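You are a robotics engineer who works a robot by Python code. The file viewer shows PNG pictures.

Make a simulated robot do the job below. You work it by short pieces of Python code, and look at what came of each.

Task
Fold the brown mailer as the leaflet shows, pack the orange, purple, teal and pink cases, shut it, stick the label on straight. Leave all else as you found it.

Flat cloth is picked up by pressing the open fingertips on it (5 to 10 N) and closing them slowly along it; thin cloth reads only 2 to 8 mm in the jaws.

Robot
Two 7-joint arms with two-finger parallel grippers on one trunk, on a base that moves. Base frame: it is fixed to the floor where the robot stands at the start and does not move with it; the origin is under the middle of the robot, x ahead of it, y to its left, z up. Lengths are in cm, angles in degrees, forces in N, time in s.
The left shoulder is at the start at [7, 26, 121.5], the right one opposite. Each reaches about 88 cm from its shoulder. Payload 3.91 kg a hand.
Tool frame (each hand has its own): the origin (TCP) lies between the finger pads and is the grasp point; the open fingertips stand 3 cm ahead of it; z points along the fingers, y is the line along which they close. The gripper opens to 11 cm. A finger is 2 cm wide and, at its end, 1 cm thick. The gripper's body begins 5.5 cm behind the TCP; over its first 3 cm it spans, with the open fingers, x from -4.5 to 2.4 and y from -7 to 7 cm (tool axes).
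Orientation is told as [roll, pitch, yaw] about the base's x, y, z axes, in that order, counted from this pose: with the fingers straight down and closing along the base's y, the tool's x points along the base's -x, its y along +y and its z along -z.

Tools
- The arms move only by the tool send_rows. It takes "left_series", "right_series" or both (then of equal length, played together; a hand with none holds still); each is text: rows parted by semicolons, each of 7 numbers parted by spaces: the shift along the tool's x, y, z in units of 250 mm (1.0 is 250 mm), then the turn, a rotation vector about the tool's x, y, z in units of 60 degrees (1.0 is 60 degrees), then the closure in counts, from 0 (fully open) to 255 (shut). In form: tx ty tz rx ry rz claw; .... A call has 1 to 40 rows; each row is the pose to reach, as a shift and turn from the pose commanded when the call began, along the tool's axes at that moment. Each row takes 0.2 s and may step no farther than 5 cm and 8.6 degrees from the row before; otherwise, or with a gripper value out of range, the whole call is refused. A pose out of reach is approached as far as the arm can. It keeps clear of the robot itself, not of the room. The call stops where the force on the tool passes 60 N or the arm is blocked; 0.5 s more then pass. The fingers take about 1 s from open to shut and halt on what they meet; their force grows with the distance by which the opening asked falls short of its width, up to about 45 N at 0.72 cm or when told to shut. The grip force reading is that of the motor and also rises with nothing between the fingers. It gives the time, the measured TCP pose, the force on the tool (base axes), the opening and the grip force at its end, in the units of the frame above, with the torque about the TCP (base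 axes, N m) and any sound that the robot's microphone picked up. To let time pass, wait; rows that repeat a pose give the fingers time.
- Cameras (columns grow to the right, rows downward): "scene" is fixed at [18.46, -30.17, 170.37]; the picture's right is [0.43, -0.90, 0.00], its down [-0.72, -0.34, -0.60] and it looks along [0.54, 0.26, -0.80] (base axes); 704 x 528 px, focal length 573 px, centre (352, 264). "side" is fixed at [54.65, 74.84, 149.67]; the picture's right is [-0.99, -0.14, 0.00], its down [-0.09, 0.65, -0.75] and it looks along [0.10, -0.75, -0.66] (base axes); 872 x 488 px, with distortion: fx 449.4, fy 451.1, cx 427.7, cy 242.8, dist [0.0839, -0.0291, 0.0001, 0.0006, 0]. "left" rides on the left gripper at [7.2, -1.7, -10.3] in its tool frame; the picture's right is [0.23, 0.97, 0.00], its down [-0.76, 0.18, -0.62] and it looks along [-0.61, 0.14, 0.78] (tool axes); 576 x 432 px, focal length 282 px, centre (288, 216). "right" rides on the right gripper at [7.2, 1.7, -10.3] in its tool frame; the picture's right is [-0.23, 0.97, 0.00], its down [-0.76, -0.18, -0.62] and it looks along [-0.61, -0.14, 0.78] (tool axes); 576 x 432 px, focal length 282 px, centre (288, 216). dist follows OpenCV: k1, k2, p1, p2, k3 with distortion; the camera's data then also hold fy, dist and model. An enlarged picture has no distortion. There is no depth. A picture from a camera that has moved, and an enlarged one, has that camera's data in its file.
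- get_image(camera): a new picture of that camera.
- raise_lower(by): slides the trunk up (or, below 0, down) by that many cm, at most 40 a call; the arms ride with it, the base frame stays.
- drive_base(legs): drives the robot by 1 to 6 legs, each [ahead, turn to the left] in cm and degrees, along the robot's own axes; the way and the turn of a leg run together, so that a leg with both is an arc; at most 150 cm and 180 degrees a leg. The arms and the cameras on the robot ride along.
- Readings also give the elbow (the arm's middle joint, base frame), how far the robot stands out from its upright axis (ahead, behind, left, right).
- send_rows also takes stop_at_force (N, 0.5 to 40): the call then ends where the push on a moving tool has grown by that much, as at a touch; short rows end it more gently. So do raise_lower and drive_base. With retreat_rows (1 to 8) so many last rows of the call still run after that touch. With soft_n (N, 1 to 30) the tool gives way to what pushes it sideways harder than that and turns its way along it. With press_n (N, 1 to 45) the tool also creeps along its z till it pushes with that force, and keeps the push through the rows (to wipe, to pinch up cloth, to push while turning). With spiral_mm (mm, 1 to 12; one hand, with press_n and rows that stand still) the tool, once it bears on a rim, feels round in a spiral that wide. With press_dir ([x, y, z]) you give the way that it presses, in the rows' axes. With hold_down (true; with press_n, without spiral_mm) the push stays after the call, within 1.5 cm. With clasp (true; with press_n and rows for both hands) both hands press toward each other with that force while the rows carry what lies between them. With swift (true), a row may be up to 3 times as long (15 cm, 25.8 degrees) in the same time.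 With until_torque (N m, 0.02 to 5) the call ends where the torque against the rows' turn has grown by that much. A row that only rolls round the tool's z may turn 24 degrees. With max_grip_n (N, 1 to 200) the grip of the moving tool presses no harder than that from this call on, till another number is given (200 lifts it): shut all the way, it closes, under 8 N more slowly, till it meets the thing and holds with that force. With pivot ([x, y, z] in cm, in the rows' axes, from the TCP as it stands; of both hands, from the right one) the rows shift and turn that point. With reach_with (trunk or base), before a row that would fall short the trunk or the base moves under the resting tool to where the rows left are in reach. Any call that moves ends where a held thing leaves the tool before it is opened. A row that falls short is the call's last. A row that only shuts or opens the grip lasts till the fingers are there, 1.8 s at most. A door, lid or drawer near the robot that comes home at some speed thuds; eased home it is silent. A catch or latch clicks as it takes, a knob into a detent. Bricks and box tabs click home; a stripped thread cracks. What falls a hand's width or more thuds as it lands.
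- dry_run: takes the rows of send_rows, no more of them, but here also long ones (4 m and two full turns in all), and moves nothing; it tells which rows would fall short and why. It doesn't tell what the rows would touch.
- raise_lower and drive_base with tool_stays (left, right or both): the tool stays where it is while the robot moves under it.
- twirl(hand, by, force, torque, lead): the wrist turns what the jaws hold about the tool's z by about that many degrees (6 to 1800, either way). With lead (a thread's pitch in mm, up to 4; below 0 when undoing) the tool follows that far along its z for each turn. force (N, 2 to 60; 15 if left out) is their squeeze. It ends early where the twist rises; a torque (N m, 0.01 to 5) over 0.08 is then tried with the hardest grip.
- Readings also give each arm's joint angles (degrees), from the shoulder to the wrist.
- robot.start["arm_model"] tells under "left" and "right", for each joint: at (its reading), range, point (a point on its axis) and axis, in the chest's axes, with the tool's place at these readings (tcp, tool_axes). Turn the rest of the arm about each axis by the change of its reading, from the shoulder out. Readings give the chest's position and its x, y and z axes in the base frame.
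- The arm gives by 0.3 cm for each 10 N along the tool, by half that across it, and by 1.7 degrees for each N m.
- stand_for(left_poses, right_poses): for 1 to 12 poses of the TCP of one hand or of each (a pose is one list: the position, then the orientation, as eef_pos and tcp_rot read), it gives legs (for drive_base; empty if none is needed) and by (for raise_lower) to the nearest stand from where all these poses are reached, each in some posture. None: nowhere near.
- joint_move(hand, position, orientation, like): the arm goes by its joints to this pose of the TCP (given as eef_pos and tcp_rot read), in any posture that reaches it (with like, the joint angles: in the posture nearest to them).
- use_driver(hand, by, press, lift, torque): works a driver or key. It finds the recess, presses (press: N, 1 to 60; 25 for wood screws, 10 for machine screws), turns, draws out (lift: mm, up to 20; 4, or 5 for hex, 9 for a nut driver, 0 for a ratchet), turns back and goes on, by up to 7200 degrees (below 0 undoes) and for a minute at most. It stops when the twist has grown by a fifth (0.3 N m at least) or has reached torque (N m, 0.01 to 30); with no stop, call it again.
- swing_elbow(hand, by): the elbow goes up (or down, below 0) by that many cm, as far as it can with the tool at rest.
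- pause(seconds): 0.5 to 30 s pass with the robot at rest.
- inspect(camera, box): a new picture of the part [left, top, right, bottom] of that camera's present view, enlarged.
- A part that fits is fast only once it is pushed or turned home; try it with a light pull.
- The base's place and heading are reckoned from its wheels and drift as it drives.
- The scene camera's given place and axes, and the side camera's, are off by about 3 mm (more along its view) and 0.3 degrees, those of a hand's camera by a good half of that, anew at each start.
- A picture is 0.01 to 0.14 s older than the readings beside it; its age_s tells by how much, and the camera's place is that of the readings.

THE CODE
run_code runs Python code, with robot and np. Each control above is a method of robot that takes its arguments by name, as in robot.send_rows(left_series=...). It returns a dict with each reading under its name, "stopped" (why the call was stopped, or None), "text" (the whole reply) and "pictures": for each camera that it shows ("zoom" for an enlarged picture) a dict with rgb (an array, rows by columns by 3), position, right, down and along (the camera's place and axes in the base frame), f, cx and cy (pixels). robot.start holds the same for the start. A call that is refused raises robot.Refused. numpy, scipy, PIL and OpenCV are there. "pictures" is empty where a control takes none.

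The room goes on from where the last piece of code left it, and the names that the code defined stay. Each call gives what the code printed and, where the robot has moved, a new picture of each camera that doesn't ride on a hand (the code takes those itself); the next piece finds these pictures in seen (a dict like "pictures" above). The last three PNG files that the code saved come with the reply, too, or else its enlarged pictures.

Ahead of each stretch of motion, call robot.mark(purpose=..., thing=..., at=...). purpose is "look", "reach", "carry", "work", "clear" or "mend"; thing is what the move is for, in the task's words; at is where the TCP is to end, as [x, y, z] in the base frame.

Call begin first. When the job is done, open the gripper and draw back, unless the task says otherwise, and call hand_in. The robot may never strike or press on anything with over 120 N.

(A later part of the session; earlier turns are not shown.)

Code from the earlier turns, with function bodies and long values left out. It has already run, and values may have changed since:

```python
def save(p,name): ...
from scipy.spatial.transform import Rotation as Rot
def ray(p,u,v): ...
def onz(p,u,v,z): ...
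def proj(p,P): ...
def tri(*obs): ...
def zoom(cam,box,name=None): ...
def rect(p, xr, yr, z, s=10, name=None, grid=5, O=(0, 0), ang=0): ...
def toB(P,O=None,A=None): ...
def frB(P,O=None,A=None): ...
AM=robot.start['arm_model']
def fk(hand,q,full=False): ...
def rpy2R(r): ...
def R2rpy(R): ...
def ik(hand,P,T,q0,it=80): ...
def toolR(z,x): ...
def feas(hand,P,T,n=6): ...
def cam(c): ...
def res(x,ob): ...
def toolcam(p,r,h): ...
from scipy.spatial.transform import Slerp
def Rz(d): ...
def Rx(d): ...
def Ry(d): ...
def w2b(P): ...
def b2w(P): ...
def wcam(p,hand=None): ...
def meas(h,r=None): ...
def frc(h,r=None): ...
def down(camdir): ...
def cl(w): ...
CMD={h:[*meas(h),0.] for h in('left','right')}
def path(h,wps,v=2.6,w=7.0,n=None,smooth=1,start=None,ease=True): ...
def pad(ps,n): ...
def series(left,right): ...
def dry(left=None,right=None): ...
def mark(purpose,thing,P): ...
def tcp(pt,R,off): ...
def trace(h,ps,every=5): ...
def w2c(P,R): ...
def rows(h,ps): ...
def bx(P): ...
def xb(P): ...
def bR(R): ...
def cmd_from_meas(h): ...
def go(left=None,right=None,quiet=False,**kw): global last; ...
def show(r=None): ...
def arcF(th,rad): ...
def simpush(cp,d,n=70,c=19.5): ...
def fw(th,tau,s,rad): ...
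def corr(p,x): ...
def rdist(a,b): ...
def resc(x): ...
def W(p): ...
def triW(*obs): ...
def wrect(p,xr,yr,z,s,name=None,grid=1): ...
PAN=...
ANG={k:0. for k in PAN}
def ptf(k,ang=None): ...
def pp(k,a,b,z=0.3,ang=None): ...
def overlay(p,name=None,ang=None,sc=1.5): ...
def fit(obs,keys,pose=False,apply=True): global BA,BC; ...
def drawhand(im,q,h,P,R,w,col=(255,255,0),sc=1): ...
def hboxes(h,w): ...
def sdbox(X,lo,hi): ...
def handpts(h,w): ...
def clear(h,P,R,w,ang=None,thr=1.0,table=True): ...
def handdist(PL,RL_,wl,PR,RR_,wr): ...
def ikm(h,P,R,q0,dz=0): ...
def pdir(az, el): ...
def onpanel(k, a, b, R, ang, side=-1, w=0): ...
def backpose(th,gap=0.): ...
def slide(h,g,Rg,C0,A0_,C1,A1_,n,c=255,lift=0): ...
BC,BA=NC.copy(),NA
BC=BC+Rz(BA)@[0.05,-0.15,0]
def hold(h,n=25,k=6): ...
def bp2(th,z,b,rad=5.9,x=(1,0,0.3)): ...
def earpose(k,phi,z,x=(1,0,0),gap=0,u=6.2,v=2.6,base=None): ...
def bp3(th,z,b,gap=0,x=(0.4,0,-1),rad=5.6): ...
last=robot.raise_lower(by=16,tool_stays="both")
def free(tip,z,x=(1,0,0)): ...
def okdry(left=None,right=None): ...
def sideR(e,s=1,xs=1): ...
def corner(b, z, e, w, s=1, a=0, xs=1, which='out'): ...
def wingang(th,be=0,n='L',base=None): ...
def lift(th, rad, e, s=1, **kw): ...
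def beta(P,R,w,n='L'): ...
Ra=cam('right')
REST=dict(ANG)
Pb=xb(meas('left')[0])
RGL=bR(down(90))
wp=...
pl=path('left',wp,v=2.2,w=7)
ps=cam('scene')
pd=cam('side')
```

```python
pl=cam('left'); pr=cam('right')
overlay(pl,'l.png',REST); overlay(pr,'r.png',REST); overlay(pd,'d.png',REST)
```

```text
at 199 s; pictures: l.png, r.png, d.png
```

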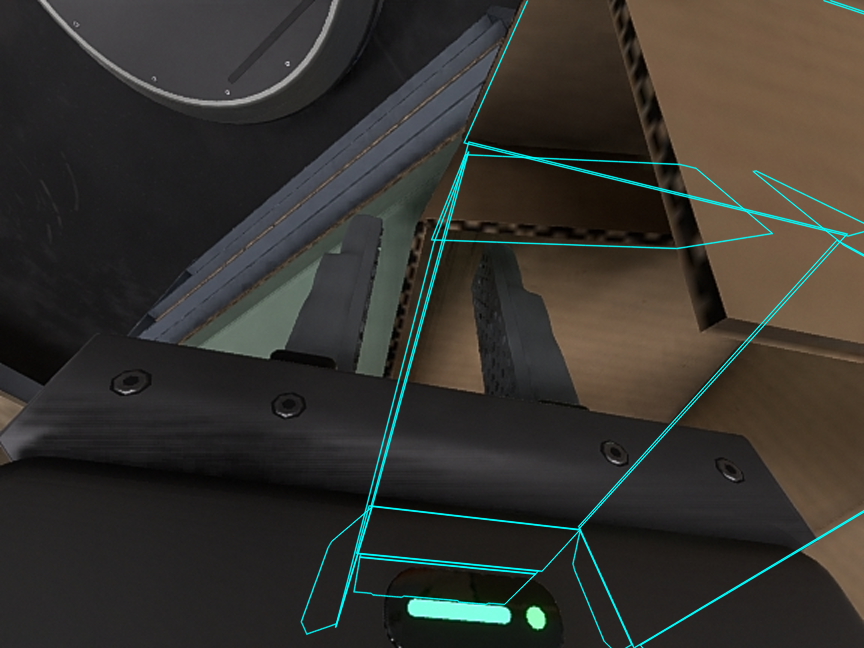

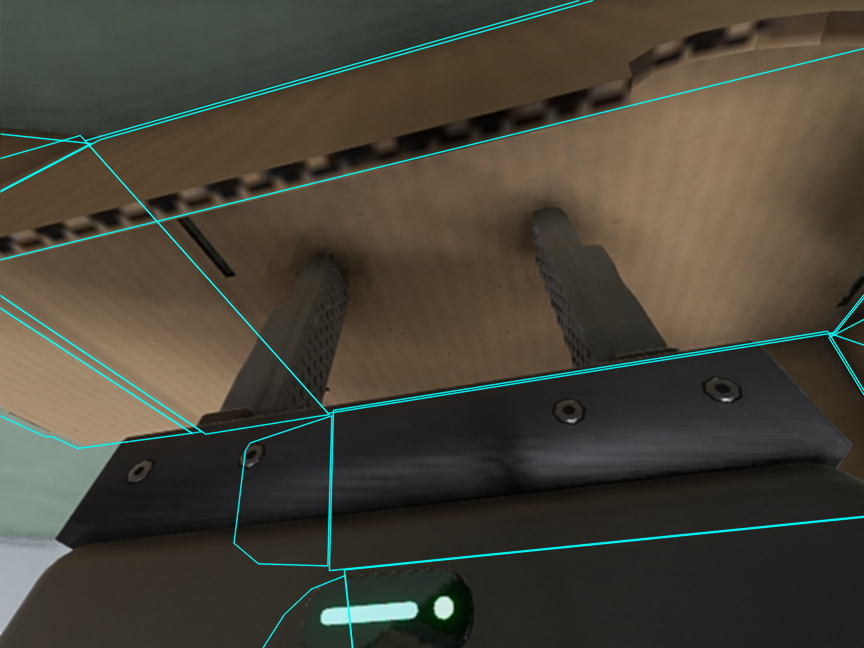

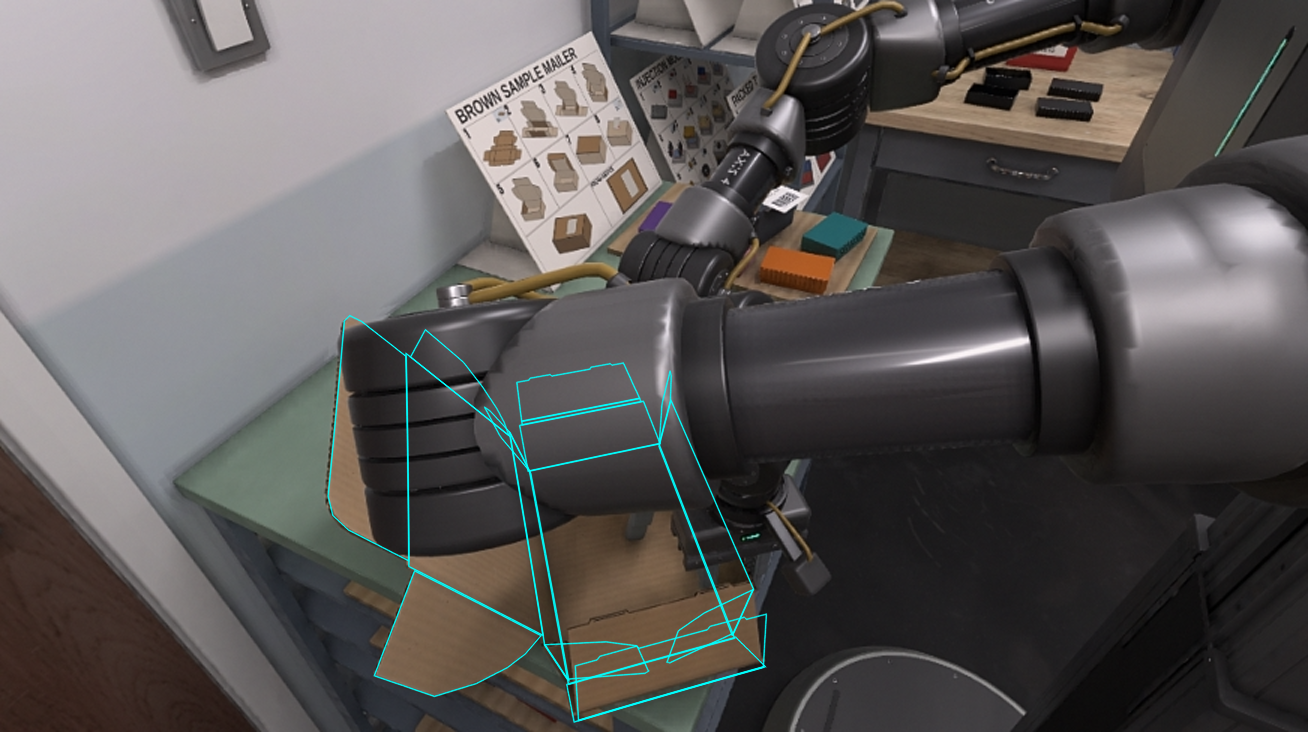

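```python
z=zoom('side',[340,340,560,488],'z.png'); print(z['rgb'].shape)
```

```text
(487, 872, 3)
at 199 s; pictures: z.png
```

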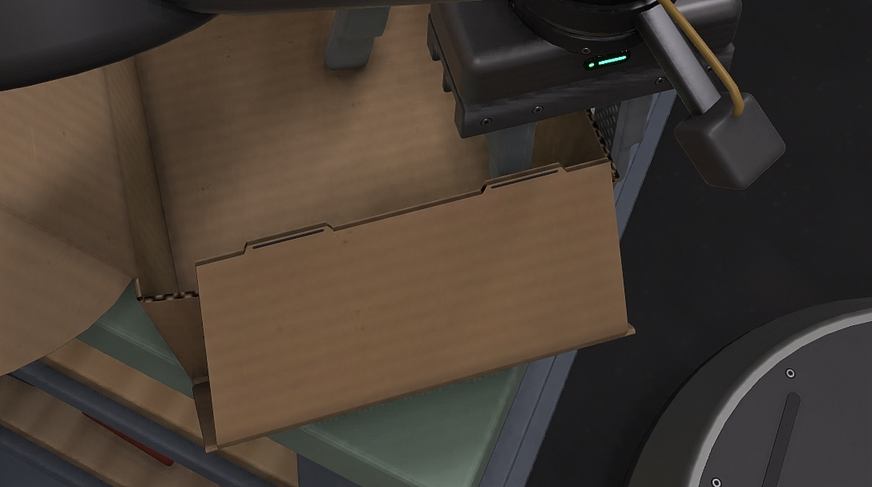

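```python
ANG.update(REST)
obs=[(z,'inL',(7.55,28.85,0.05),(196,265)),(z,'inL',(-7.55,28.85,0.05),(611,162)),(z,'inL',(7.9,21.3,0.05),(217,445)),(z,'inL',(-7.9,21.3,0.05),(627,326)),(z,'outL',(8.25,20.65,0.05),(206,452)),(z,'outL',(-8.25,20.65,0.05),(634,333))]
fit(obs,['outL','topL','inL'])
REST.update(ANG)
for k,ab in [('outL',(0,20.65)),('inL',(0,21.3)),('inL',(0,29.2)),('efL',(-15.7,12.55)),('efL',(-15.25,17.8)),('efL',(-14.05,20.2)),('efL',(-8.8,20.2)),('ebL',(15.7,12.55)),('ebL',(15.25,17.8)),('ebL',(14.05,20.2)),('ebL',(8.8,20.2))]:
    print(k,ab,pp(k,*ab).round(2))
overlay(z,'z.png',REST,1.3); overlay(pl,'l.png',REST)
print(robot.start['text'][:3000])
```

```text
{'outL': np.float64(50.22), 'topL': np.float64(33.48), 'inL': np.float64(29.72)} res [0.06 0.07 0.08 0.08 0.08 0.02]
outL (0, 20.65) [ 0.   17.76  6.26]
inL (0, 21.3) [ 0.   17.82  6.8 ]
inL (0, 29.2) [ 0.   14.68 14.05]
efL (-15.7, 12.55) [-9.39 12.45  7.69]
efL (-15.25, 17.8) [-4.27 13.63  8.13]
efL (-14.05, 20.2) [-1.76 14.17  7.35]
efL (-8.8, 20.2) [-0.86 14.17  2.18]
ebL (15.7, 12.55) [ 9.57 12.45  7.66]
ebL (15.25, 17.8) [ 4.53 13.9   8.21]
ebL (14.05, 20.2) [ 2.03 14.56  7.49]
ebL (8.8, 20.2) [ 1.   14.56  2.34]
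t: 0.0
left_eef_pos: [54.27, 35.65, 97.09]
left_tcp_rot: [0.1, 0.0, 0.0]
left_ft_force: [-0.2, 0.1, -1.1]
left_torque: [0.02, 0.01, -0.01]
left_gripper_width: 11.01
left_gripper_force: 0.0
left_joint angles: [100.3, 44.2, -103.1, 93.8, -83.6, 7.0, 139.1]
left_elbow: [35.82, 50.02, 125.76]
right_eef_pos: [30.99, -6.66, 100.86]
right_tcp_rot: [0.0, 0.0, -0.1]
right_ft_force: [-0.5, 0.5, -0.5]
right_torque: [0.0, 0.02, 0.0]
right_gripper_width: 11.02
right_gripper_force: 0.1
right_joint angles: [101.7, 5.0, -86.7, 140.2, -83.6, 10.7, -133.8]
right_elbow: [44.1, -26.18, 129.4]
trunk travel left (down, up): [-72.5, 21.5]
robot x, y, heading: [-0.36, 0.15, -0.2]
stands out: [59.7, 28.4, 57.9, 33.4]
chest position: [-0.02, -0.03, 121.5]
chest axes: [[1.0, 0.0, -0.0002], [0.0, 1.0, -0.0001], [0.0002, 0.0001, 1.0]]
at 199 s; pictures: z.png, l.png
```

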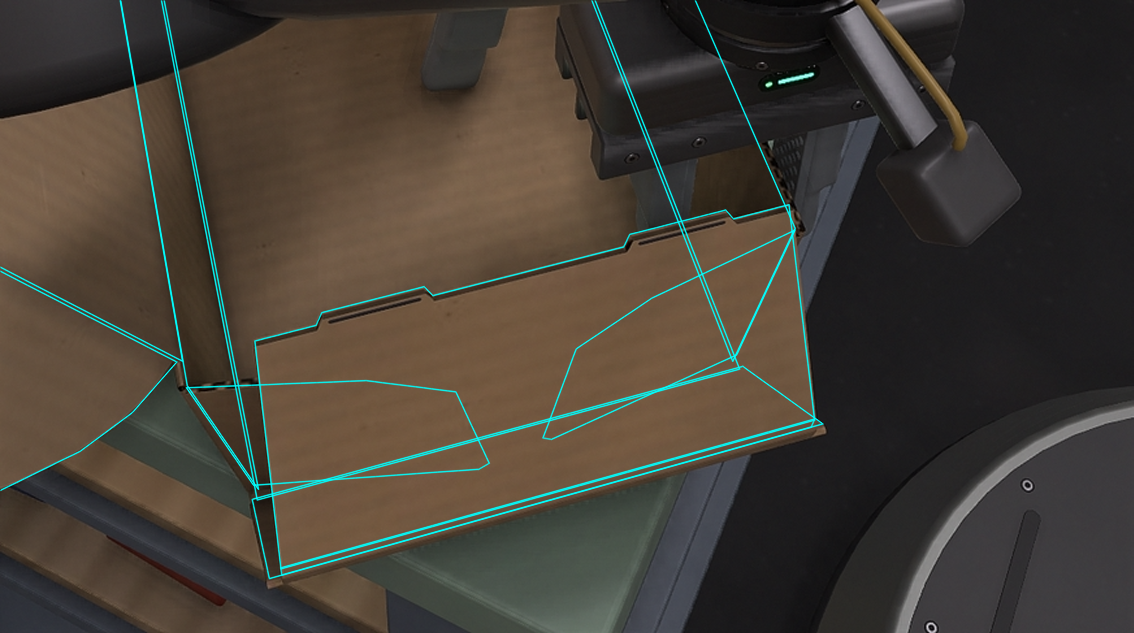

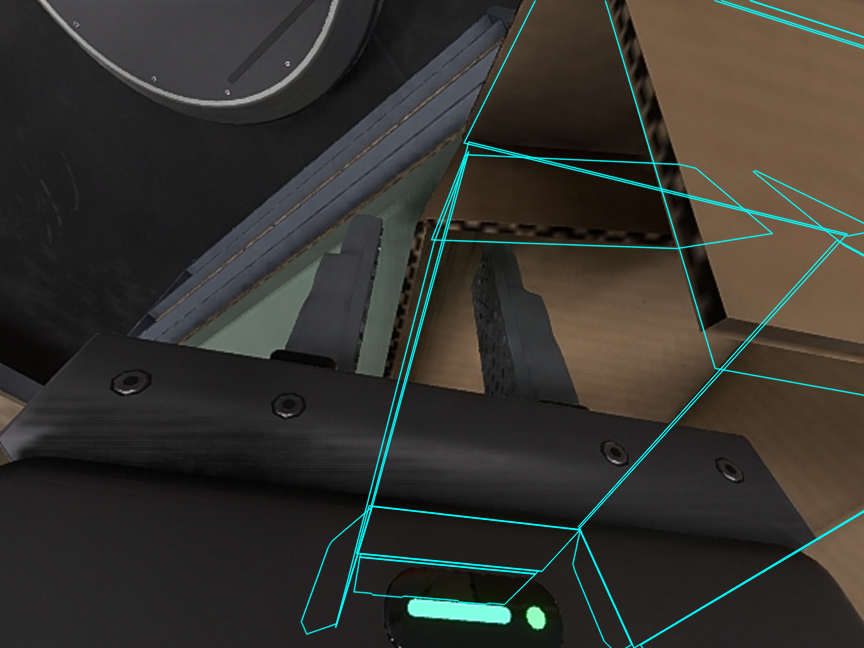

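```python
show()
print(np.array(AM['right']['range']).T); print(np.array(AM['left']['range']).T)
print(clear('left',*CMD['left'][:2],3.5,REST,2.5))
BC0,BA0=BC.copy(),BA
qR=np.array(last['right_joint angles']); qL=np.array(last['left_joint angles'])
def setbox(C,A):
    global BC,BA
    BC=np.array([C[0],C[1],0.]);BA=float(A)
def chain(h,poses,q0,dz=0,steps=6,verbose=True):
    q=np.array(q0,float); out=[]
    prev=None
    for nm,P,R in poses:
        seq=[(P,R)] if prev is None else [((1-s)*prev[0]+s*P,Slerp([0,1],Rot.from_matrix([prev[1],R]))(s).as_matrix()) for s in np.linspace(0,1,steps+1)[1:]]
        mm=999;good=True
        for P_,R_ in seq:
            q2,ok,m=ikm(h,P_,R_,q,dz)
            if ok: q=q2; mm=min(mm,m)
            else: good=False
        if verbose: print(nm,good,round(mm),np.round(q).astype(int).tolist())
        out.append((good,mm)); prev=(P,R)
    return out
cur=('cur',*CMD['right'][:2])
setbox((-9,10),0)
for xs in(-1,1):
    print('xs',xs)
    Re=toolR((0,.55,-.83),(xs,0,0))
    seq=[cur,('up',bx((0,-15,16)),down(180) if xs<0 else down(290)),('ear',bx((-8,-19,7)),Re),('ear2',bx((6,-8,7)),Re),('press',bx((0,-13.5,10.5)),down(270))]
    for e,b,zz in[(40,-29,0.5),(30,-22,5),(5,-13,5),(30,-13,8),(60,-13,8),(90,-13,4.5)]:
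        seq.append((f'e{e}',tcp(bx((0,b,zz)),sideR(e,-1,xs),(0,0,3)),sideR(e,-1,xs)))
    chain('right',seq,qR)
setbox(BC0,BA0)
```

```text
left box [-8.73  9.21  5.87] err [-0.13  0.17 -0.43] rerr [ 0.5  0.  -0.2] F [-0.3  1.3  0.2] T [ 0.   -0.01  0.  ] w 3.52 gf 0.1 q [77, 24, -120, 123, -66, -29, 137]
right box [-2.4  -4.47  3.36] err [-0.01 -0.06  0.79] rerr [ 0.5 -0.5 -0.2] F [ 1.1 -0.3 24.8] T [0.03 0.14 0.  ] w 6.94 gf 0.0 q [75, -20, -121, 62, -53, -9, 133]
t 199.1 chest z 137.28 stopped:  []
[[ -66.  -23. -147.    2.  -84. -115. -172.]
 [ 170.  147.  147.  144.   84.  115.  172.]]
[[ -66.  -23. -147.    2.  -84. -115. -172.]
 [ 170.  147.  147.  144.   84.  115.  172.]]
{'front': (0.9, 'fin-')}
xs -1
cur True 7 [63, -16, -97, 55, -65, -26, 114]
up False 4 [82, -2, -107, 90, -72, -11, 168]
ear False 0 [52, 37, -86, 116, -49, -22, 148]
ear2 True 24 [61, 14, -85, 80, -52, -9, 143]
press True 22 [88, 0, -119, 96, -62, -5, 95]
e40 True 27 [47, 48, -85, 88, -35, 18, 119]
e30 True 48 [45, 45, -81, 92, -31, 19, 124]
e5 True 50 [35, 31, -74, 75, -23, 41, 117]
e30 True 42 [45, 36, -76, 97, -35, 7, 130]
e60 True 17 [63, 26, -86, 103, -57, -15, 155]
e90 True 0 [68, 4, -93, 86, -84, -21, 172]
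xs 1
cur True 7 [63, -16, -97, 55, -65, -26, 114]
up True 11 [96, 2, -119, 103, -61, 0, 79]
ear True 25 [60, 37, -100, 116, -40, -21, -29]
ear2 True 33 [68, 14, -100, 82, -41, -3, -29]
press True 22 [88, 0, -119, 96, -62, -5, 95]
e40 True 26 [50, 48, -90, 88, -32, 19, -59]
e30 True 51 [48, 45, -86, 93, -28, 20, -54]
e5 True 54 [37, 32, -81, 75, -15, 42, -58]
e30 True 46 [50, 37, -84, 98, -29, 9, -47]
e60 True 39 [74, 25, -103, 105, -44, -11, -20]
e90 True 22 [84, -1, -120, 91, -60, -6, 2]
at 199 s; pictures: none, as the robot has not moved
```

```python
C1=np.array([-9.,10,0]); A1b=0.
g=np.array([-8.1,9.2,6.3]); Rg=down(90)
Lc=path('left',[(bx(g),bR(Rg),255)],n=5,ease=False)
Ls=slide('left',g,Rg,BC0,BA0,C1,A1b,16)
chain('left',[('cur',*CMD['left'][:2]),('mid',*Ls[7][:2]),('end',*Ls[-1][:2])],qL)
def Rin(el,lean=0):
    # camera outward (-b), fingers pointing inward-down at elevation el; lean>0 puts the wrist toward the box front
    return Ry(-lean)@Rx(90-el)@down(270)
print(Rin(50).round(2),Rin(90,10).round(2))
def ear(k,phi,el,lean=0,gap=0,u=6.2,v=2.3,base=None):
    R=Rin(el,lean); return earpose(k,phi,R[:,2],R[:,0],gap,u,v,base)
setbox(C1,A1b)
base=dict(REST); base['front']=90
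Lend=Ls[-1]
seq=[cur]
for k,lst in(('efR',[(-20,80,0,2),(0,80,0,0),(45,85,0,0),(90,90,0,0),(120,90,0,0),(148,90,0,0)]),('ebR',[(-22,50,0,2),(0,50,0,0),(45,55,0,0),(90,70,5,0),(120,85,10,0),(148,90,12,0)])):
    for phi,el,lean,gap in lst:
        P,R,an=ear(k,phi,el,lean,gap,base=base); seq.append((f'{k}{phi}',P,R))
        print(k,phi,xb(P+3*R[:,2]).round(1),clear('right',P,R,0,an,2.5),handdist(Lend[0],Lend[1],0.3,P,R,0))
    base[k]=75
chain('right',seq,qR)
setbox(BC0,BA0)
```

```text
cur True 21 [79, 23, -123, 123, -63, -28, 138]
mid True 21 [80, 25, -124, 123, -61, -27, 114]
end True 21 [80, 26, -121, 119, -62, -25, 90]
[[-0.   -1.    0.  ]
 [-0.77  0.    0.64]
 [-0.64  0.   -0.77]] [[-0.   -0.98  0.17]
 [-1.    0.    0.  ]
 [-0.   -0.17 -0.98]]
efR -20 [-13.4 -17.2   2.5] {'efR': (1.2, 'fin-'), 'table': 2.3} 19.2
efR 0 [ -9.1 -18.8   2.5] {'efR': (-0.6, 'fin-'), 'outR': (2.0, 'tip-'), 'topR': (2.2, 'tip-'), 'table': 2.3} 20.8
efR 45 [ -4.8 -18.    2.5] {'efR': (-0.1, 'fin-'), 'outR': (2.1, 'tip+'), 'table': 2.4} 19.1
efR 90 [ -1.9 -13.7   2.5] {'floor': (2.2, 'tip+'), 'efR': (0.0, 'fin+'), 'outR': (2.2, 'tip+'), 'table': 2.5} 13.9
efR 120 [ -2.  -10.7   2.5] {'floor': (2.2, 'tip+'), 'efR': (-0.2, 'fin+'), 'outR': (2.5, 'tip+'), 'table': 2.5} 10.9
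efR 148 [-3.6 -8.1  2.5] {'floor': (2.2, 'tip+'), 'efR': (-0.3, 'fin+'), 'table': 2.5} 8.3
ebR -22 [ 13.7 -17.1   1.4] {'ebR': (-0.0, 'fin+'), 'flR': (2.0, 'side'), 'table': 0.7} 28.9
ebR 0 [  9.7 -18.8   2.2] {'ebR': (-0.7, 'fin+'), 'outR': (1.4, 'tip+'), 'topR': (1.8, 'tip+'), 'inR': (2.3, 'tip+'), 'table': 1.5} 28.5
ebR 45 [  5.2 -17.9   3.1] {'ebR': (0.2, 'tip+'), 'outR': (2.3, 'tip-'), 'table': 2.5} 25.6
ebR 90 [  2.5 -13.6   3.7] {'efR': (1.3, 'fin+'), 'ebR': (0.0, 'tip+')} 17.9
ebR 120 [  2.6 -10.7   3.7] {'ebR': (0.2, 'tip-')} 12.1
ebR 148 [ 4.2 -8.   3.3] {'ebR': (0.2, 'tip-')} 8.2
cur True 7 [63, -16, -97, 55, -65, -26, 114]
efR-20 True 13 [74, 12, -119, 120, -58, -32, 101]
efR0 True 25 [74, 17, -115, 115, -58, -27, 91]
efR45 True 25 [78, 11, -117, 106, -59, -19, 91]
efR90 True 23 [81, 0, -120, 93, -61, -10, 93]
efR120 True 19 [80, -4, -119, 89, -61, -9, 93]
efR148 True 15 [80, -8, -119, 88, -63, -9, 96]
ebR-22 True 23 [66, 21, -101, 62, -36, 20, 43]
ebR0 True 45 [64, 28, -96, 75, -39, 12, 43]
ebR45 True 44 [66, 30, -100, 89, -39, 1, 52]
ebR90 True 35 [72, 18, -106, 97, -49, -18, 70]
ebR120 True 24 [79, 1, -115, 92, -60, -21, 88]
ebR148 True 16 [79, -7, -116, 81, -64, -19, 90]
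at 199 s; pictures: none, as the robot has not moved
```

```python
setbox(BC0,BA0)
P0,R0_,c0=CMD['right']
Lall=Lc+[Lc[-1]]*2+Ls
setbox(C1,A1b); Ppre=bx((-13.2,-17.5,14.5)); Rpre=Rin(85); setbox(BC0,BA0)
Rall=path('right',[(P0+[0,0,5],None,c0,2.0),(P0+[-0.5,-1,12.5],None,c0+40),(P0+[-6,-12,14],down(245),255),(Ppre,Rpre,255)],n=len(Lall))
for i,(l,r) in enumerate(zip(Lall,Rall)):
    k=max(0,i-6); s=k/16; s=s*s*(3-2*s); setbox(BC0+s*(C1-BC0),BA0+s*(A1b-BA0)); an=dict(REST); an['front']=90 if i>3 else 80
    print(i,r[0].round(1),clear('right',r[0]-[0,0,0.5],r[1],11*(1-r[2]/255),an,2.0,False),handdist(l[0],l[1],1,r[0],r[1],11*(1-r[2]/255)))
setbox(BC0,BA0)
print(okdry(Lall,Rall))
```

```text
0 [-6.  12.3  3.1] {'floor': (-0.4, 'tip+')} 3.3
1 [-6.  12.3  4.1] {'floor': (0.2, 'tip+')} 3.3
2 [-6.  12.3  5.5] {'floor': (1.5, 'tip+')} 3.4
3 [-6.  12.2  7. ] {} 3.4
4 [-6.1 12.1  8.6] {} 3.5
5 [-6.2 11.9 10.4] {} 3.6
6 [-6.3 11.6 12.3] {} 3.7
7 [-6.6 11.2 13.9] {} 3.9
8 [-7.  10.2 15. ] {} 4.2
9 [-7.8  8.8 15.4] {} 4.7
10 [-8.6  7.1 15.6] {} 5.4
11 [-9.4  5.4 15.9] {} 6.3
12 [-10.3   3.8  16.1] {} 7.4
13 [-11.1   2.1  16.3] {} 8.5
14 [-12.1   0.5  16.4] {} 9.3
15 [-13.4  -0.7  16.3] {} 10.2
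16 [-14.8  -1.9  16. ] {} 11.3
17 [-16.3  -3.   15.7] {} 12.5
18 [-17.8  -4.1  15.4] {} 14.0
19 [-19.2  -5.3  15.1] {} 15.4
20 [-20.6  -6.3  14.8] {} 16.9
21 [-21.6  -7.1  14.6] {} 17.9
22 [-22.2  -7.5  14.5] {} 18.3
True
at 199 s; pictures: scene, side
```

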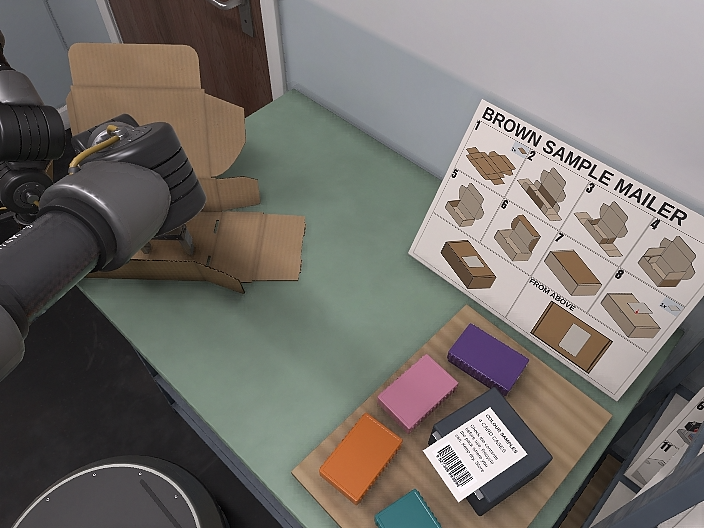

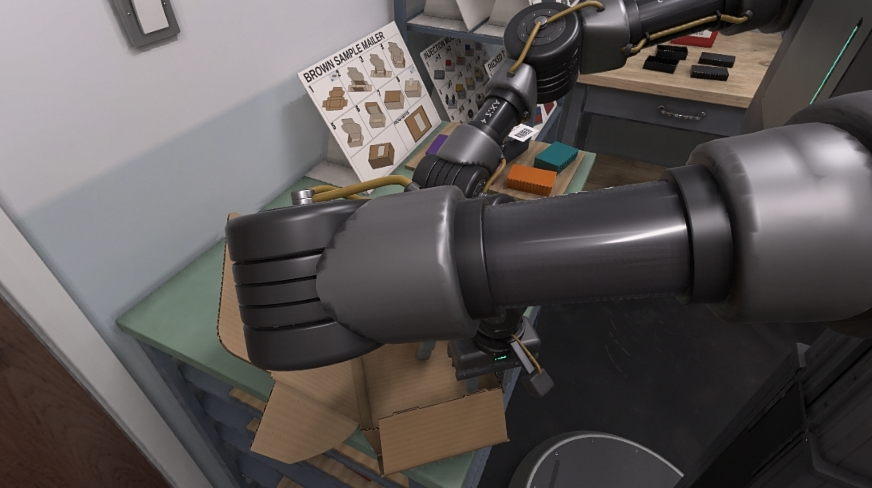

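```python
mark('carry','brown mailer',Lall[-1][0])
r=go(Lall,Rall)
setbox(C1,A1b); REST['front']=90; ANG.update(REST)
show()
pr=cam('right'); ps=cam('scene'); pd=cam('side')
overlay(pr,'r.png');overlay(ps,'s.png');overlay(pd,'d.png')
```

```text
left box [-6.2   8.39  6.11] err [-0.31  0.11 -0.19] rerr [ 0.3  0.3 -0.5] F [-0.  -0.2  0.6] T [-0.16 -0.03  0.  ] w 0.23 gf 44.6 q [79, 26, -122, 119, -62, -25, 89]
right box [-27.61  -8.54  14.11] err [-0.02 -0.07 -0.39] rerr [ 0.2 -0.3 -0.3] F [-0.3  0.1 -0.6] T [-0.02 -0.04  0.01] w 0.0 gf 33.0 q [87, 6, -115, 131, -68, -22, 121]
t 204.8 chest z 137.84 stopped:  []
left box [-8.41  9.31  6.11] err [-0.31  0.11 -0.19] rerr [ 0.3  0.3 -0.5] F [-0.  -0.2  0.6] T [-0.16 -0.03  0.  ] w 0.23 gf 44.6 q [79, 26, -122, 119, -62, -25, 89]
right box [-13.22 -17.57  14.11] err [-0.02 -0.07 -0.39] rerr [ 0.2 -0.3 -0.3] F [-0.3  0.1 -0.6] T [-0.02 -0.04  0.01] w 0.0 gf 33.0 q [87, 6, -115, 131, -68, -22, 121]
t 204.8 chest z 137.84 stopped:  []
at 205 s; pictures: scene, side, r.png, s.png, d.png
```

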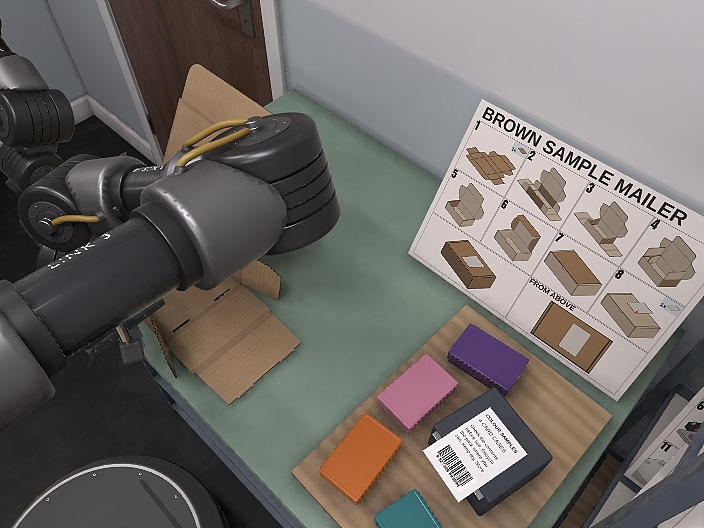

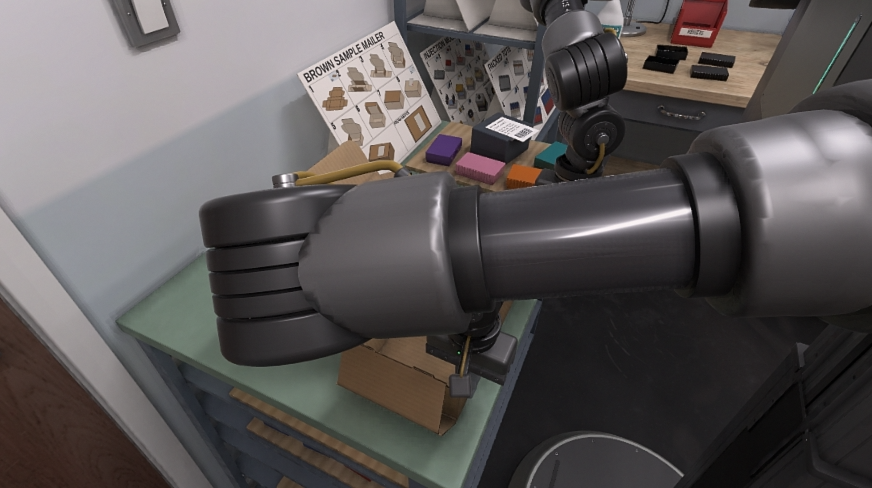

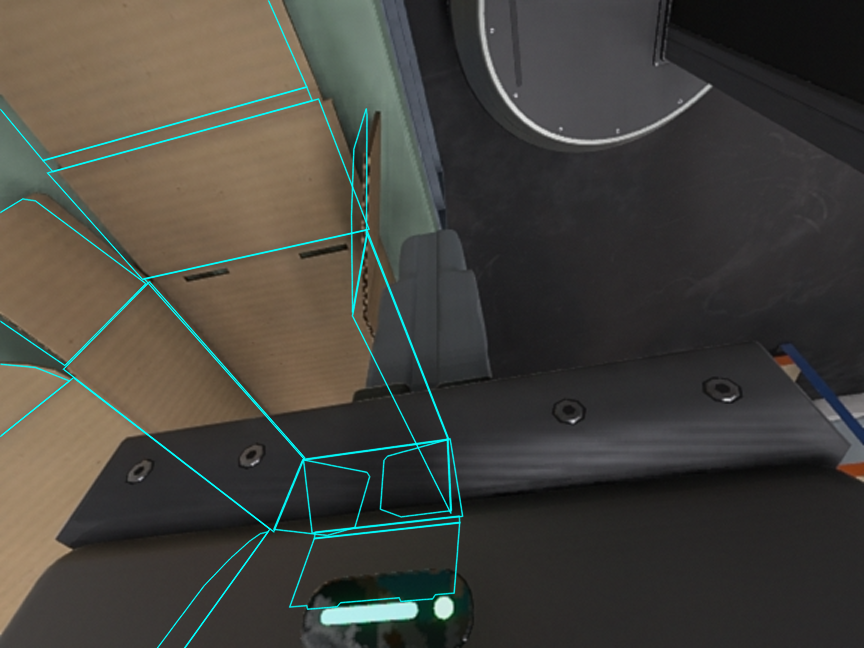

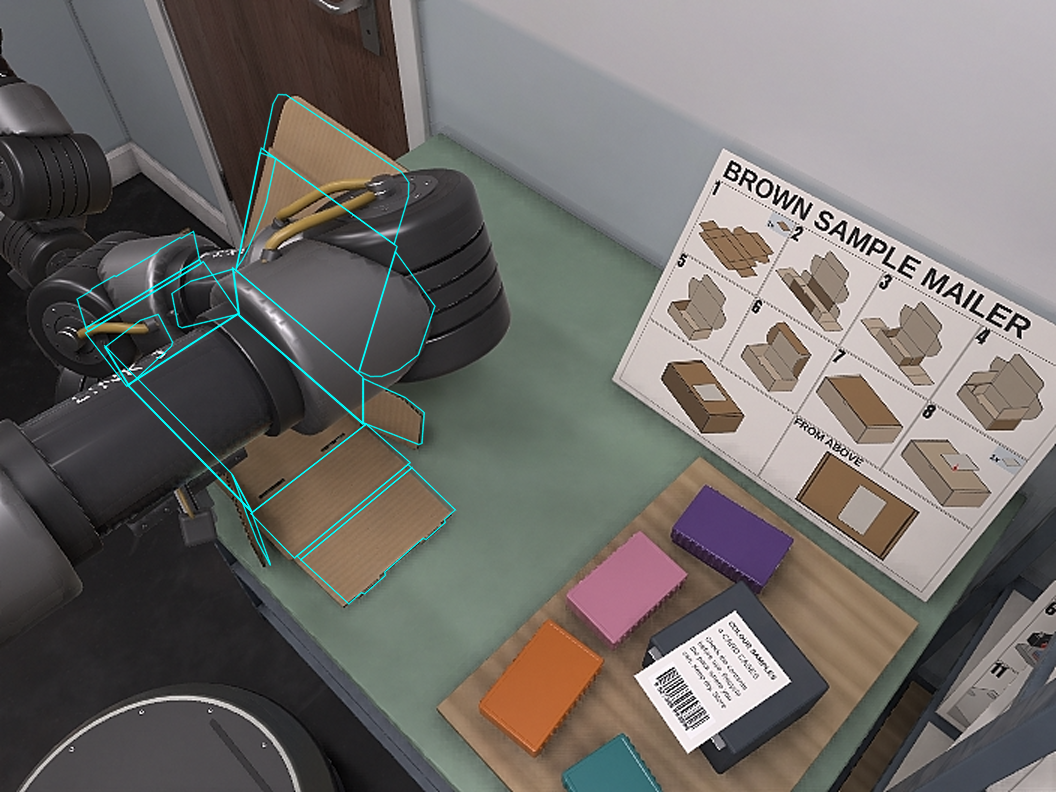

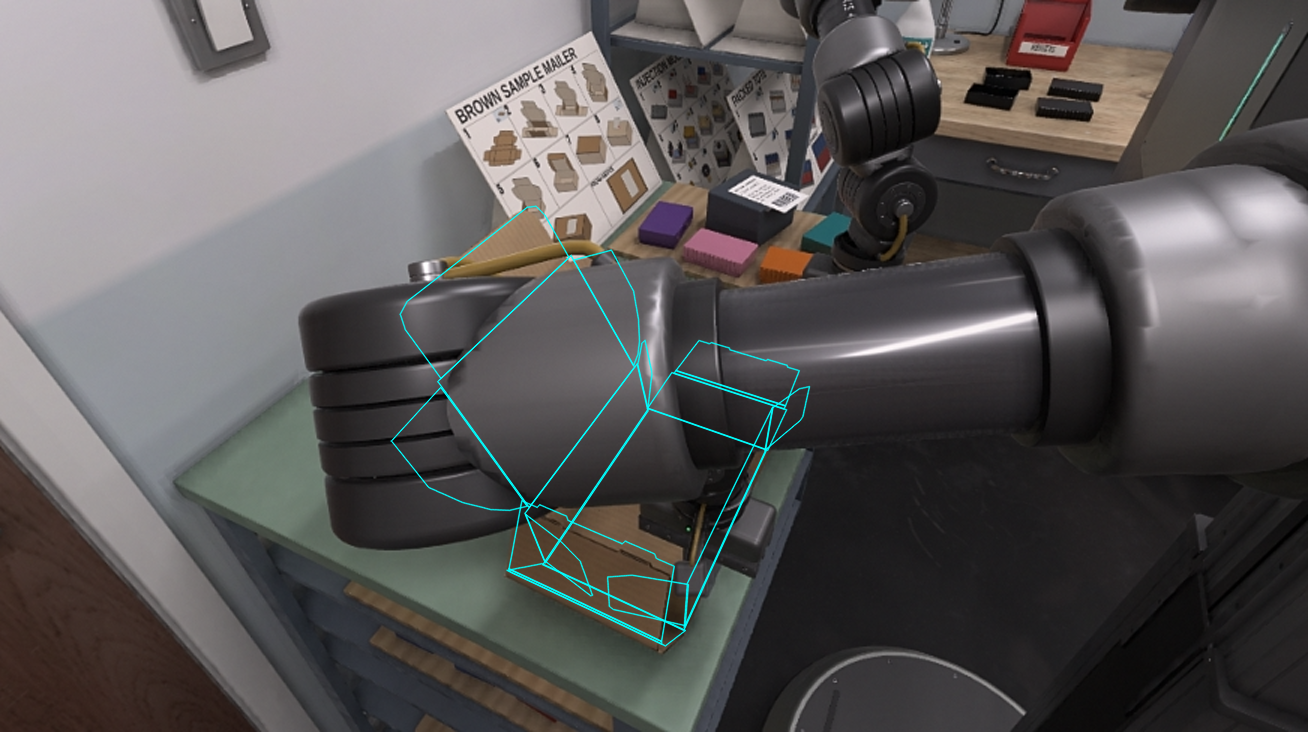

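```python
obs=[(ps,'inR',(-7.55,-28.85),(229,403.5)),(ps,'inR',(7.55,-28.85),(301,342)),(pr,'outR',(-8.25,-20.65),(331/1.5,100/1.5)),(pr,'floor',(-2.7,-12.12),(300/1.5,257/1.5)),(pr,'floor',(2.7,-12.12),(228/1.5,271/1.5)),(pr,'floor',(-6,-12.12),(347/1.5,247/1.5)),(pr,'floor',(6,-12.12),(185/1.5,279/1.5)),(pd,'outL',(-8.25,20.65,.05),(441,435)),(pd,'outL',(8.25,20.65,.05),(338,383))]
fit(obs,[],pose=True)
mark('work','brown mailer',CMD['left'][0])
r=hold('left',12,4)
pr=cam('right'); overlay(pr,'r.png')
```

```text
{'a': np.float64(-9.29), 'b': np.float64(10.15), 'rot': np.float64(-0.64)} res [0.14 0.13 0.09 0.02 0.1  0.01 0.14 0.22 0.13]
left box [-8.18  9.1   5.99] err [-0.01  0.02  0.35] rerr [ 0.5  0.3 -0.2] F [-0.5  1.2 11.6] T [ 0.15 -0.04  0.12] w 0.23 gf 44.5 q [79, 26, -122, 119, -62, -25, 89]
   mean F [-0.12  0.99 10.18]
right box [-12.73 -17.96  14.19] err [-0.03 -0.17 -0.31] rerr [ 0.2 -0.3 -0.3] F [0.1 0.1 0.3] T [ 0.01  0.   -0.01] w 0.0 gf 33.1 q [87, 6, -115, 130, -68, -22, 121]
   mean F [0.02 0.03 0.2 ]
t 205.7 chest z 137.6 stopped:  []
at 206 s; pictures: scene, side, r.png
```

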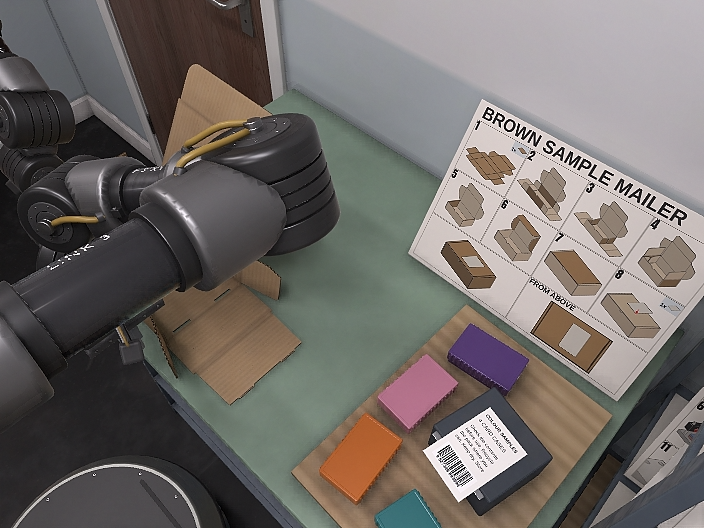

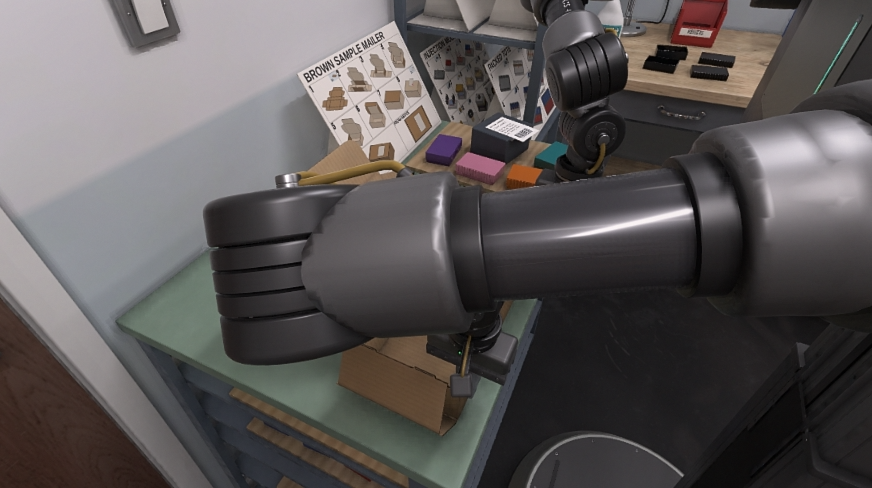

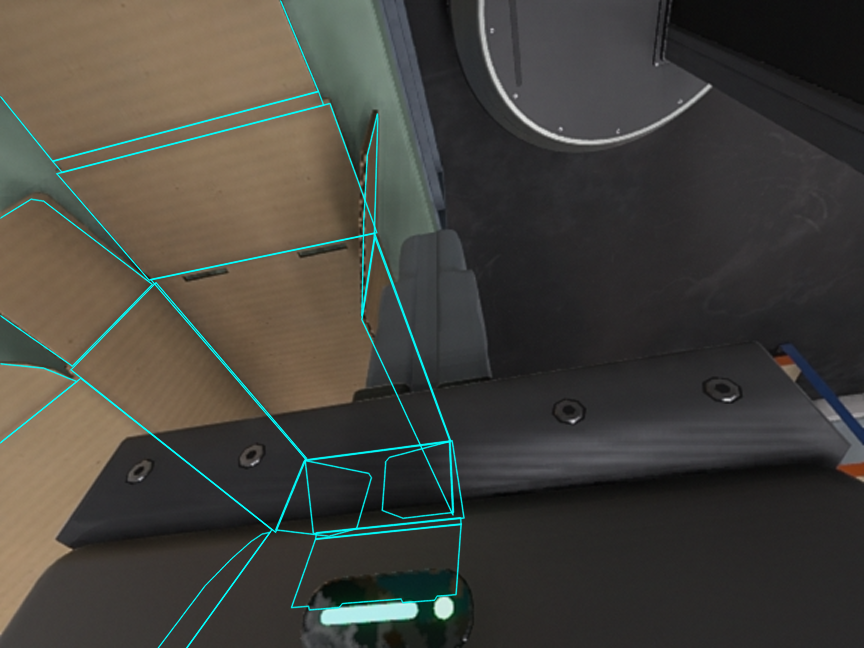

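```python
CMD['right'][0]=CMD['right'][0]-[0,0,0.3]
base=dict(REST)
wp=[];chk=[]
for phi,el,gap in[(-20,85,1.8),(0,85,0.3),(25,85,0.2),(50,88,0),(75,90,0),(100,90,0),(125,90,0),(140,90,0),(147,90,0)]:
    P,R,an=ear('efR',phi,el,0,gap,base=base); wp.append((P,R,255,2.6 if phi<130 else 1.2)); print(phi,xb(P+3*R[:,2]).round(1),clear('right',P,R,0,an,1.5))
ps1=path('right',wp)
print(len(ps1),okdry(None,ps1))
mark('work','brown mailer: right front ear',ps1[-1][0])
r=go(None,ps1)
pr=cam('right'); an=dict(REST);an['efR']=148; overlay(pr,'r.png',an)
```

```text
-20 [-13.2 -17.3   2.5] {'efR': (1.1, 'fin-')}
0 [ -9.4 -18.7   2.5] {'efR': (-0.3, 'fin-')}
25 [ -6.9 -18.8   2.5] {'efR': (-0.2, 'fin-')}
50 [ -4.3 -17.7   2.5] {'efR': (-0.2, 'fin-')}
75 [ -2.5 -15.5   2.5] {'efR': (-0.1, 'fin-')}
100 [ -1.8 -12.7   2.5] {'efR': (-0.1, 'fin+')}
125 [ -2.2 -10.2   2.5] {'efR': (-0.2, 'fin+')}
140 [-3.  -8.8  2.5] {'efR': (-0.3, 'fin+')}
147 [-3.5 -8.1  2.5] {'efR': (-0.3, 'fin+')}
15 True
left box [-8.18  9.08  5.98] err [-0.   -0.    0.34] rerr [ 0.5  0.2 -0.2] F [-0.6  0.5 11.2] T [ 0.15 -0.05  0.13] w 0.23 gf 44.3 q [79, 26, -122, 119, -62, -26, 90]
right box [-3.63 -8.19  5.55] err [-0.12 -0.05  0.05] rerr [ 0.2 -0.3 -0.3] F [-0.1 -0.7 -0.5] T [-0.    0.01  0.  ] w 0.0 gf 33.1 q [78, -8, -117, 88, -64, -12, 97]
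t 209.3 chest z 137.63 stopped:  []
at 209 s; pictures: scene, side, r.png
```

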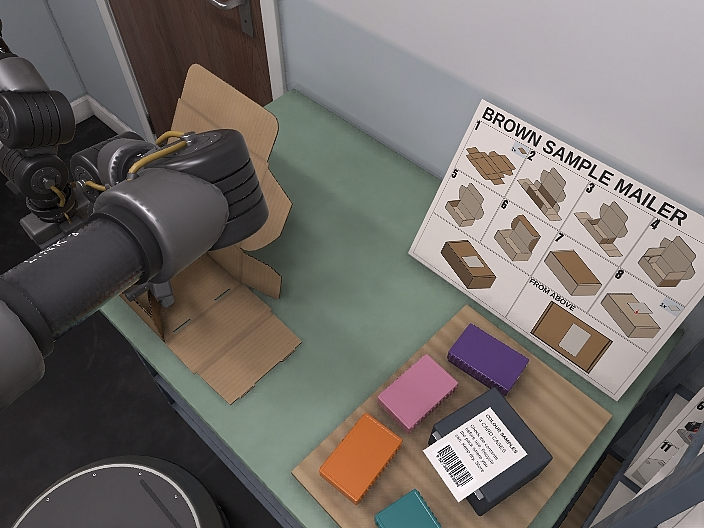

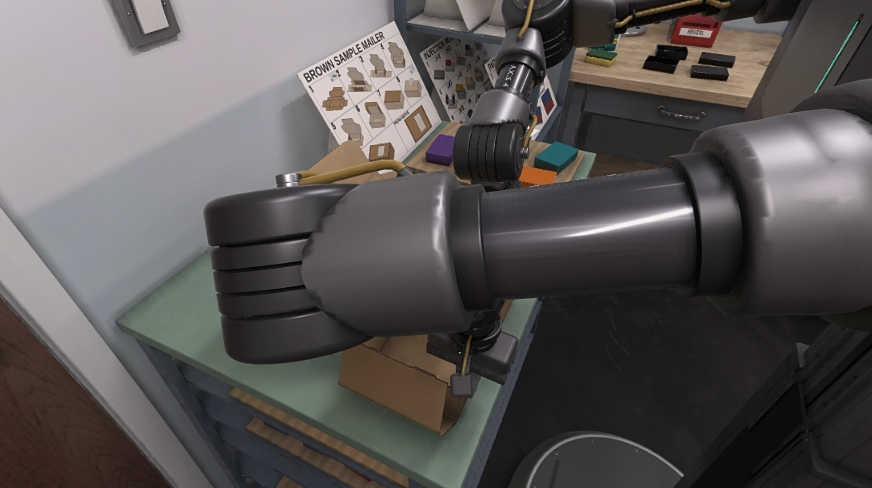

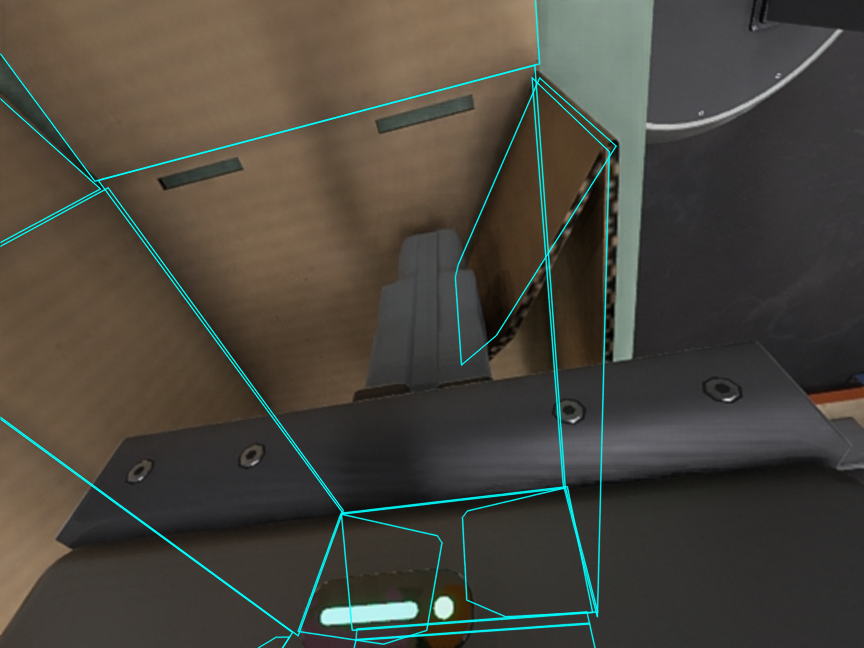

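```python
REST['efR']=76; base=dict(REST)
def tipw(p,R,c=255,v=None): 
    Rw=bR(R); o=(tcp(bx(p),Rw,(0,0,3)),Rw,c)
    return o if v is None else o+(v,)
wp=[tipw((-1.4,-10.3,2.6),Rin(88)),tipw((1.2,-14,3),Rin(75)),tipw((5,-20.5,3),Rin(56)),tipw((10.5,-22.8,2.8),Rin(50)),tipw((13.6,-21.5,2.6),Rin(50)),tipw((13.6,-17.8,2.6),Rin(50))]
ps2=path('right',wp)
for P,R,c in ps2: print(xb(P+3*R[:,2]).round(1),clear('right',P,R,0,REST,2.0))
print(okdry(None,ps2))
st=ps2[-1]
wp=[];phis=[]
for phi,el,lean,gap in[(-20,50,0,0.4),(0,50,0,0.4),(25,50,0,0.1),(50,56,0,0),(75,65,3,0),(100,76,7,0),(125,86,10,0),(140,90,12,0),(148,90,12,0)]:
    P,R,an=ear('ebR',phi,el,lean,gap,base=base,v=2.0 if phi>30 else 2.6); wp.append((P,R,255,2.6 if phi<130 else 1.2)); print(phi,xb(P+3*R[:,2]).round(1),clear('right',P,R,0,an,2.5))
ps3=path('right',wp,start=st); print(len(ps2),len(ps3))
```

```text
[-2.9 -8.8  2.5] {}
[ -1.8 -10.    2.6] {}
[ -0.5 -11.7   2.7] {'efR': (0.8, 'fin+')}
[  0.8 -13.5   2.9] {'efR': (-0.2, 'fin+')}
[  2.  -15.3   3. ] {'efR': (1.2, 'fin+')}
[  3.1 -17.2   3. ] {}
[  4.3 -19.1   3. ] {}
[  5.9 -20.6   3. ] {}
[  7.9 -21.7   2.9] {'inR': (2.0, 'tip+')}
[ 10.2 -22.2   2.8] {'ebR': (1.8, 'tip-')}
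[ 12.2 -21.7   2.7] {'ebR': (1.2, 'tip+'), 'table': 2.0}
[ 13.3 -20.2   2.6] {'ebR': (0.5, 'tip+'), 'table': 1.9}
[ 13.6 -18.7   2.6] {'ebR': (-0.0, 'fin+'), 'table': 1.9}
[ 13.6 -17.8   2.6] {'ebR': (-0.1, 'fin+'), 'table': 1.9}
True
-20 [ 12.1 -17.9   2.1] {'ebR': (-0.6, 'fin+'), 'flR': (2.3, 'side'), 'table': 1.4}
0 [ 10.1 -18.7   2.4] {'ebR': (-0.5, 'fin+'), 'outR': (1.7, 'tip+'), 'topR': (2.2, 'tip+'), 'table': 1.7}
25 [  7.4 -18.8   3. ] {'ebR': (-0.1, 'fin+'), 'outR': (2.1, 'tip-'), 'topR': (2.3, 'tip+'), 'table': 2.3}
50 [  4.7 -17.6   2.9] {'ebR': (0.1, 'tip+'), 'outR': (2.1, 'tip+'), 'table': 2.3}
75 [  2.9 -15.4   3.3] {'efR': (2.1, 'fin+'), 'ebR': (0.1, 'tip+')}
100 [  2.3 -12.7   3.4] {'efR': (1.0, 'fin+'), 'ebR': (0.1, 'tip-')}
125 [  2.7 -10.2   3.3] {'ebR': (0.1, 'tip-')}
140 [ 3.5 -8.7  3.2] {'ebR': (0.0, 'tip-')}
148 [ 4.1 -8.   3. ] {'ebR': (0.1, 'tip-')}
14 13
at 209 s; pictures: scene, side
```

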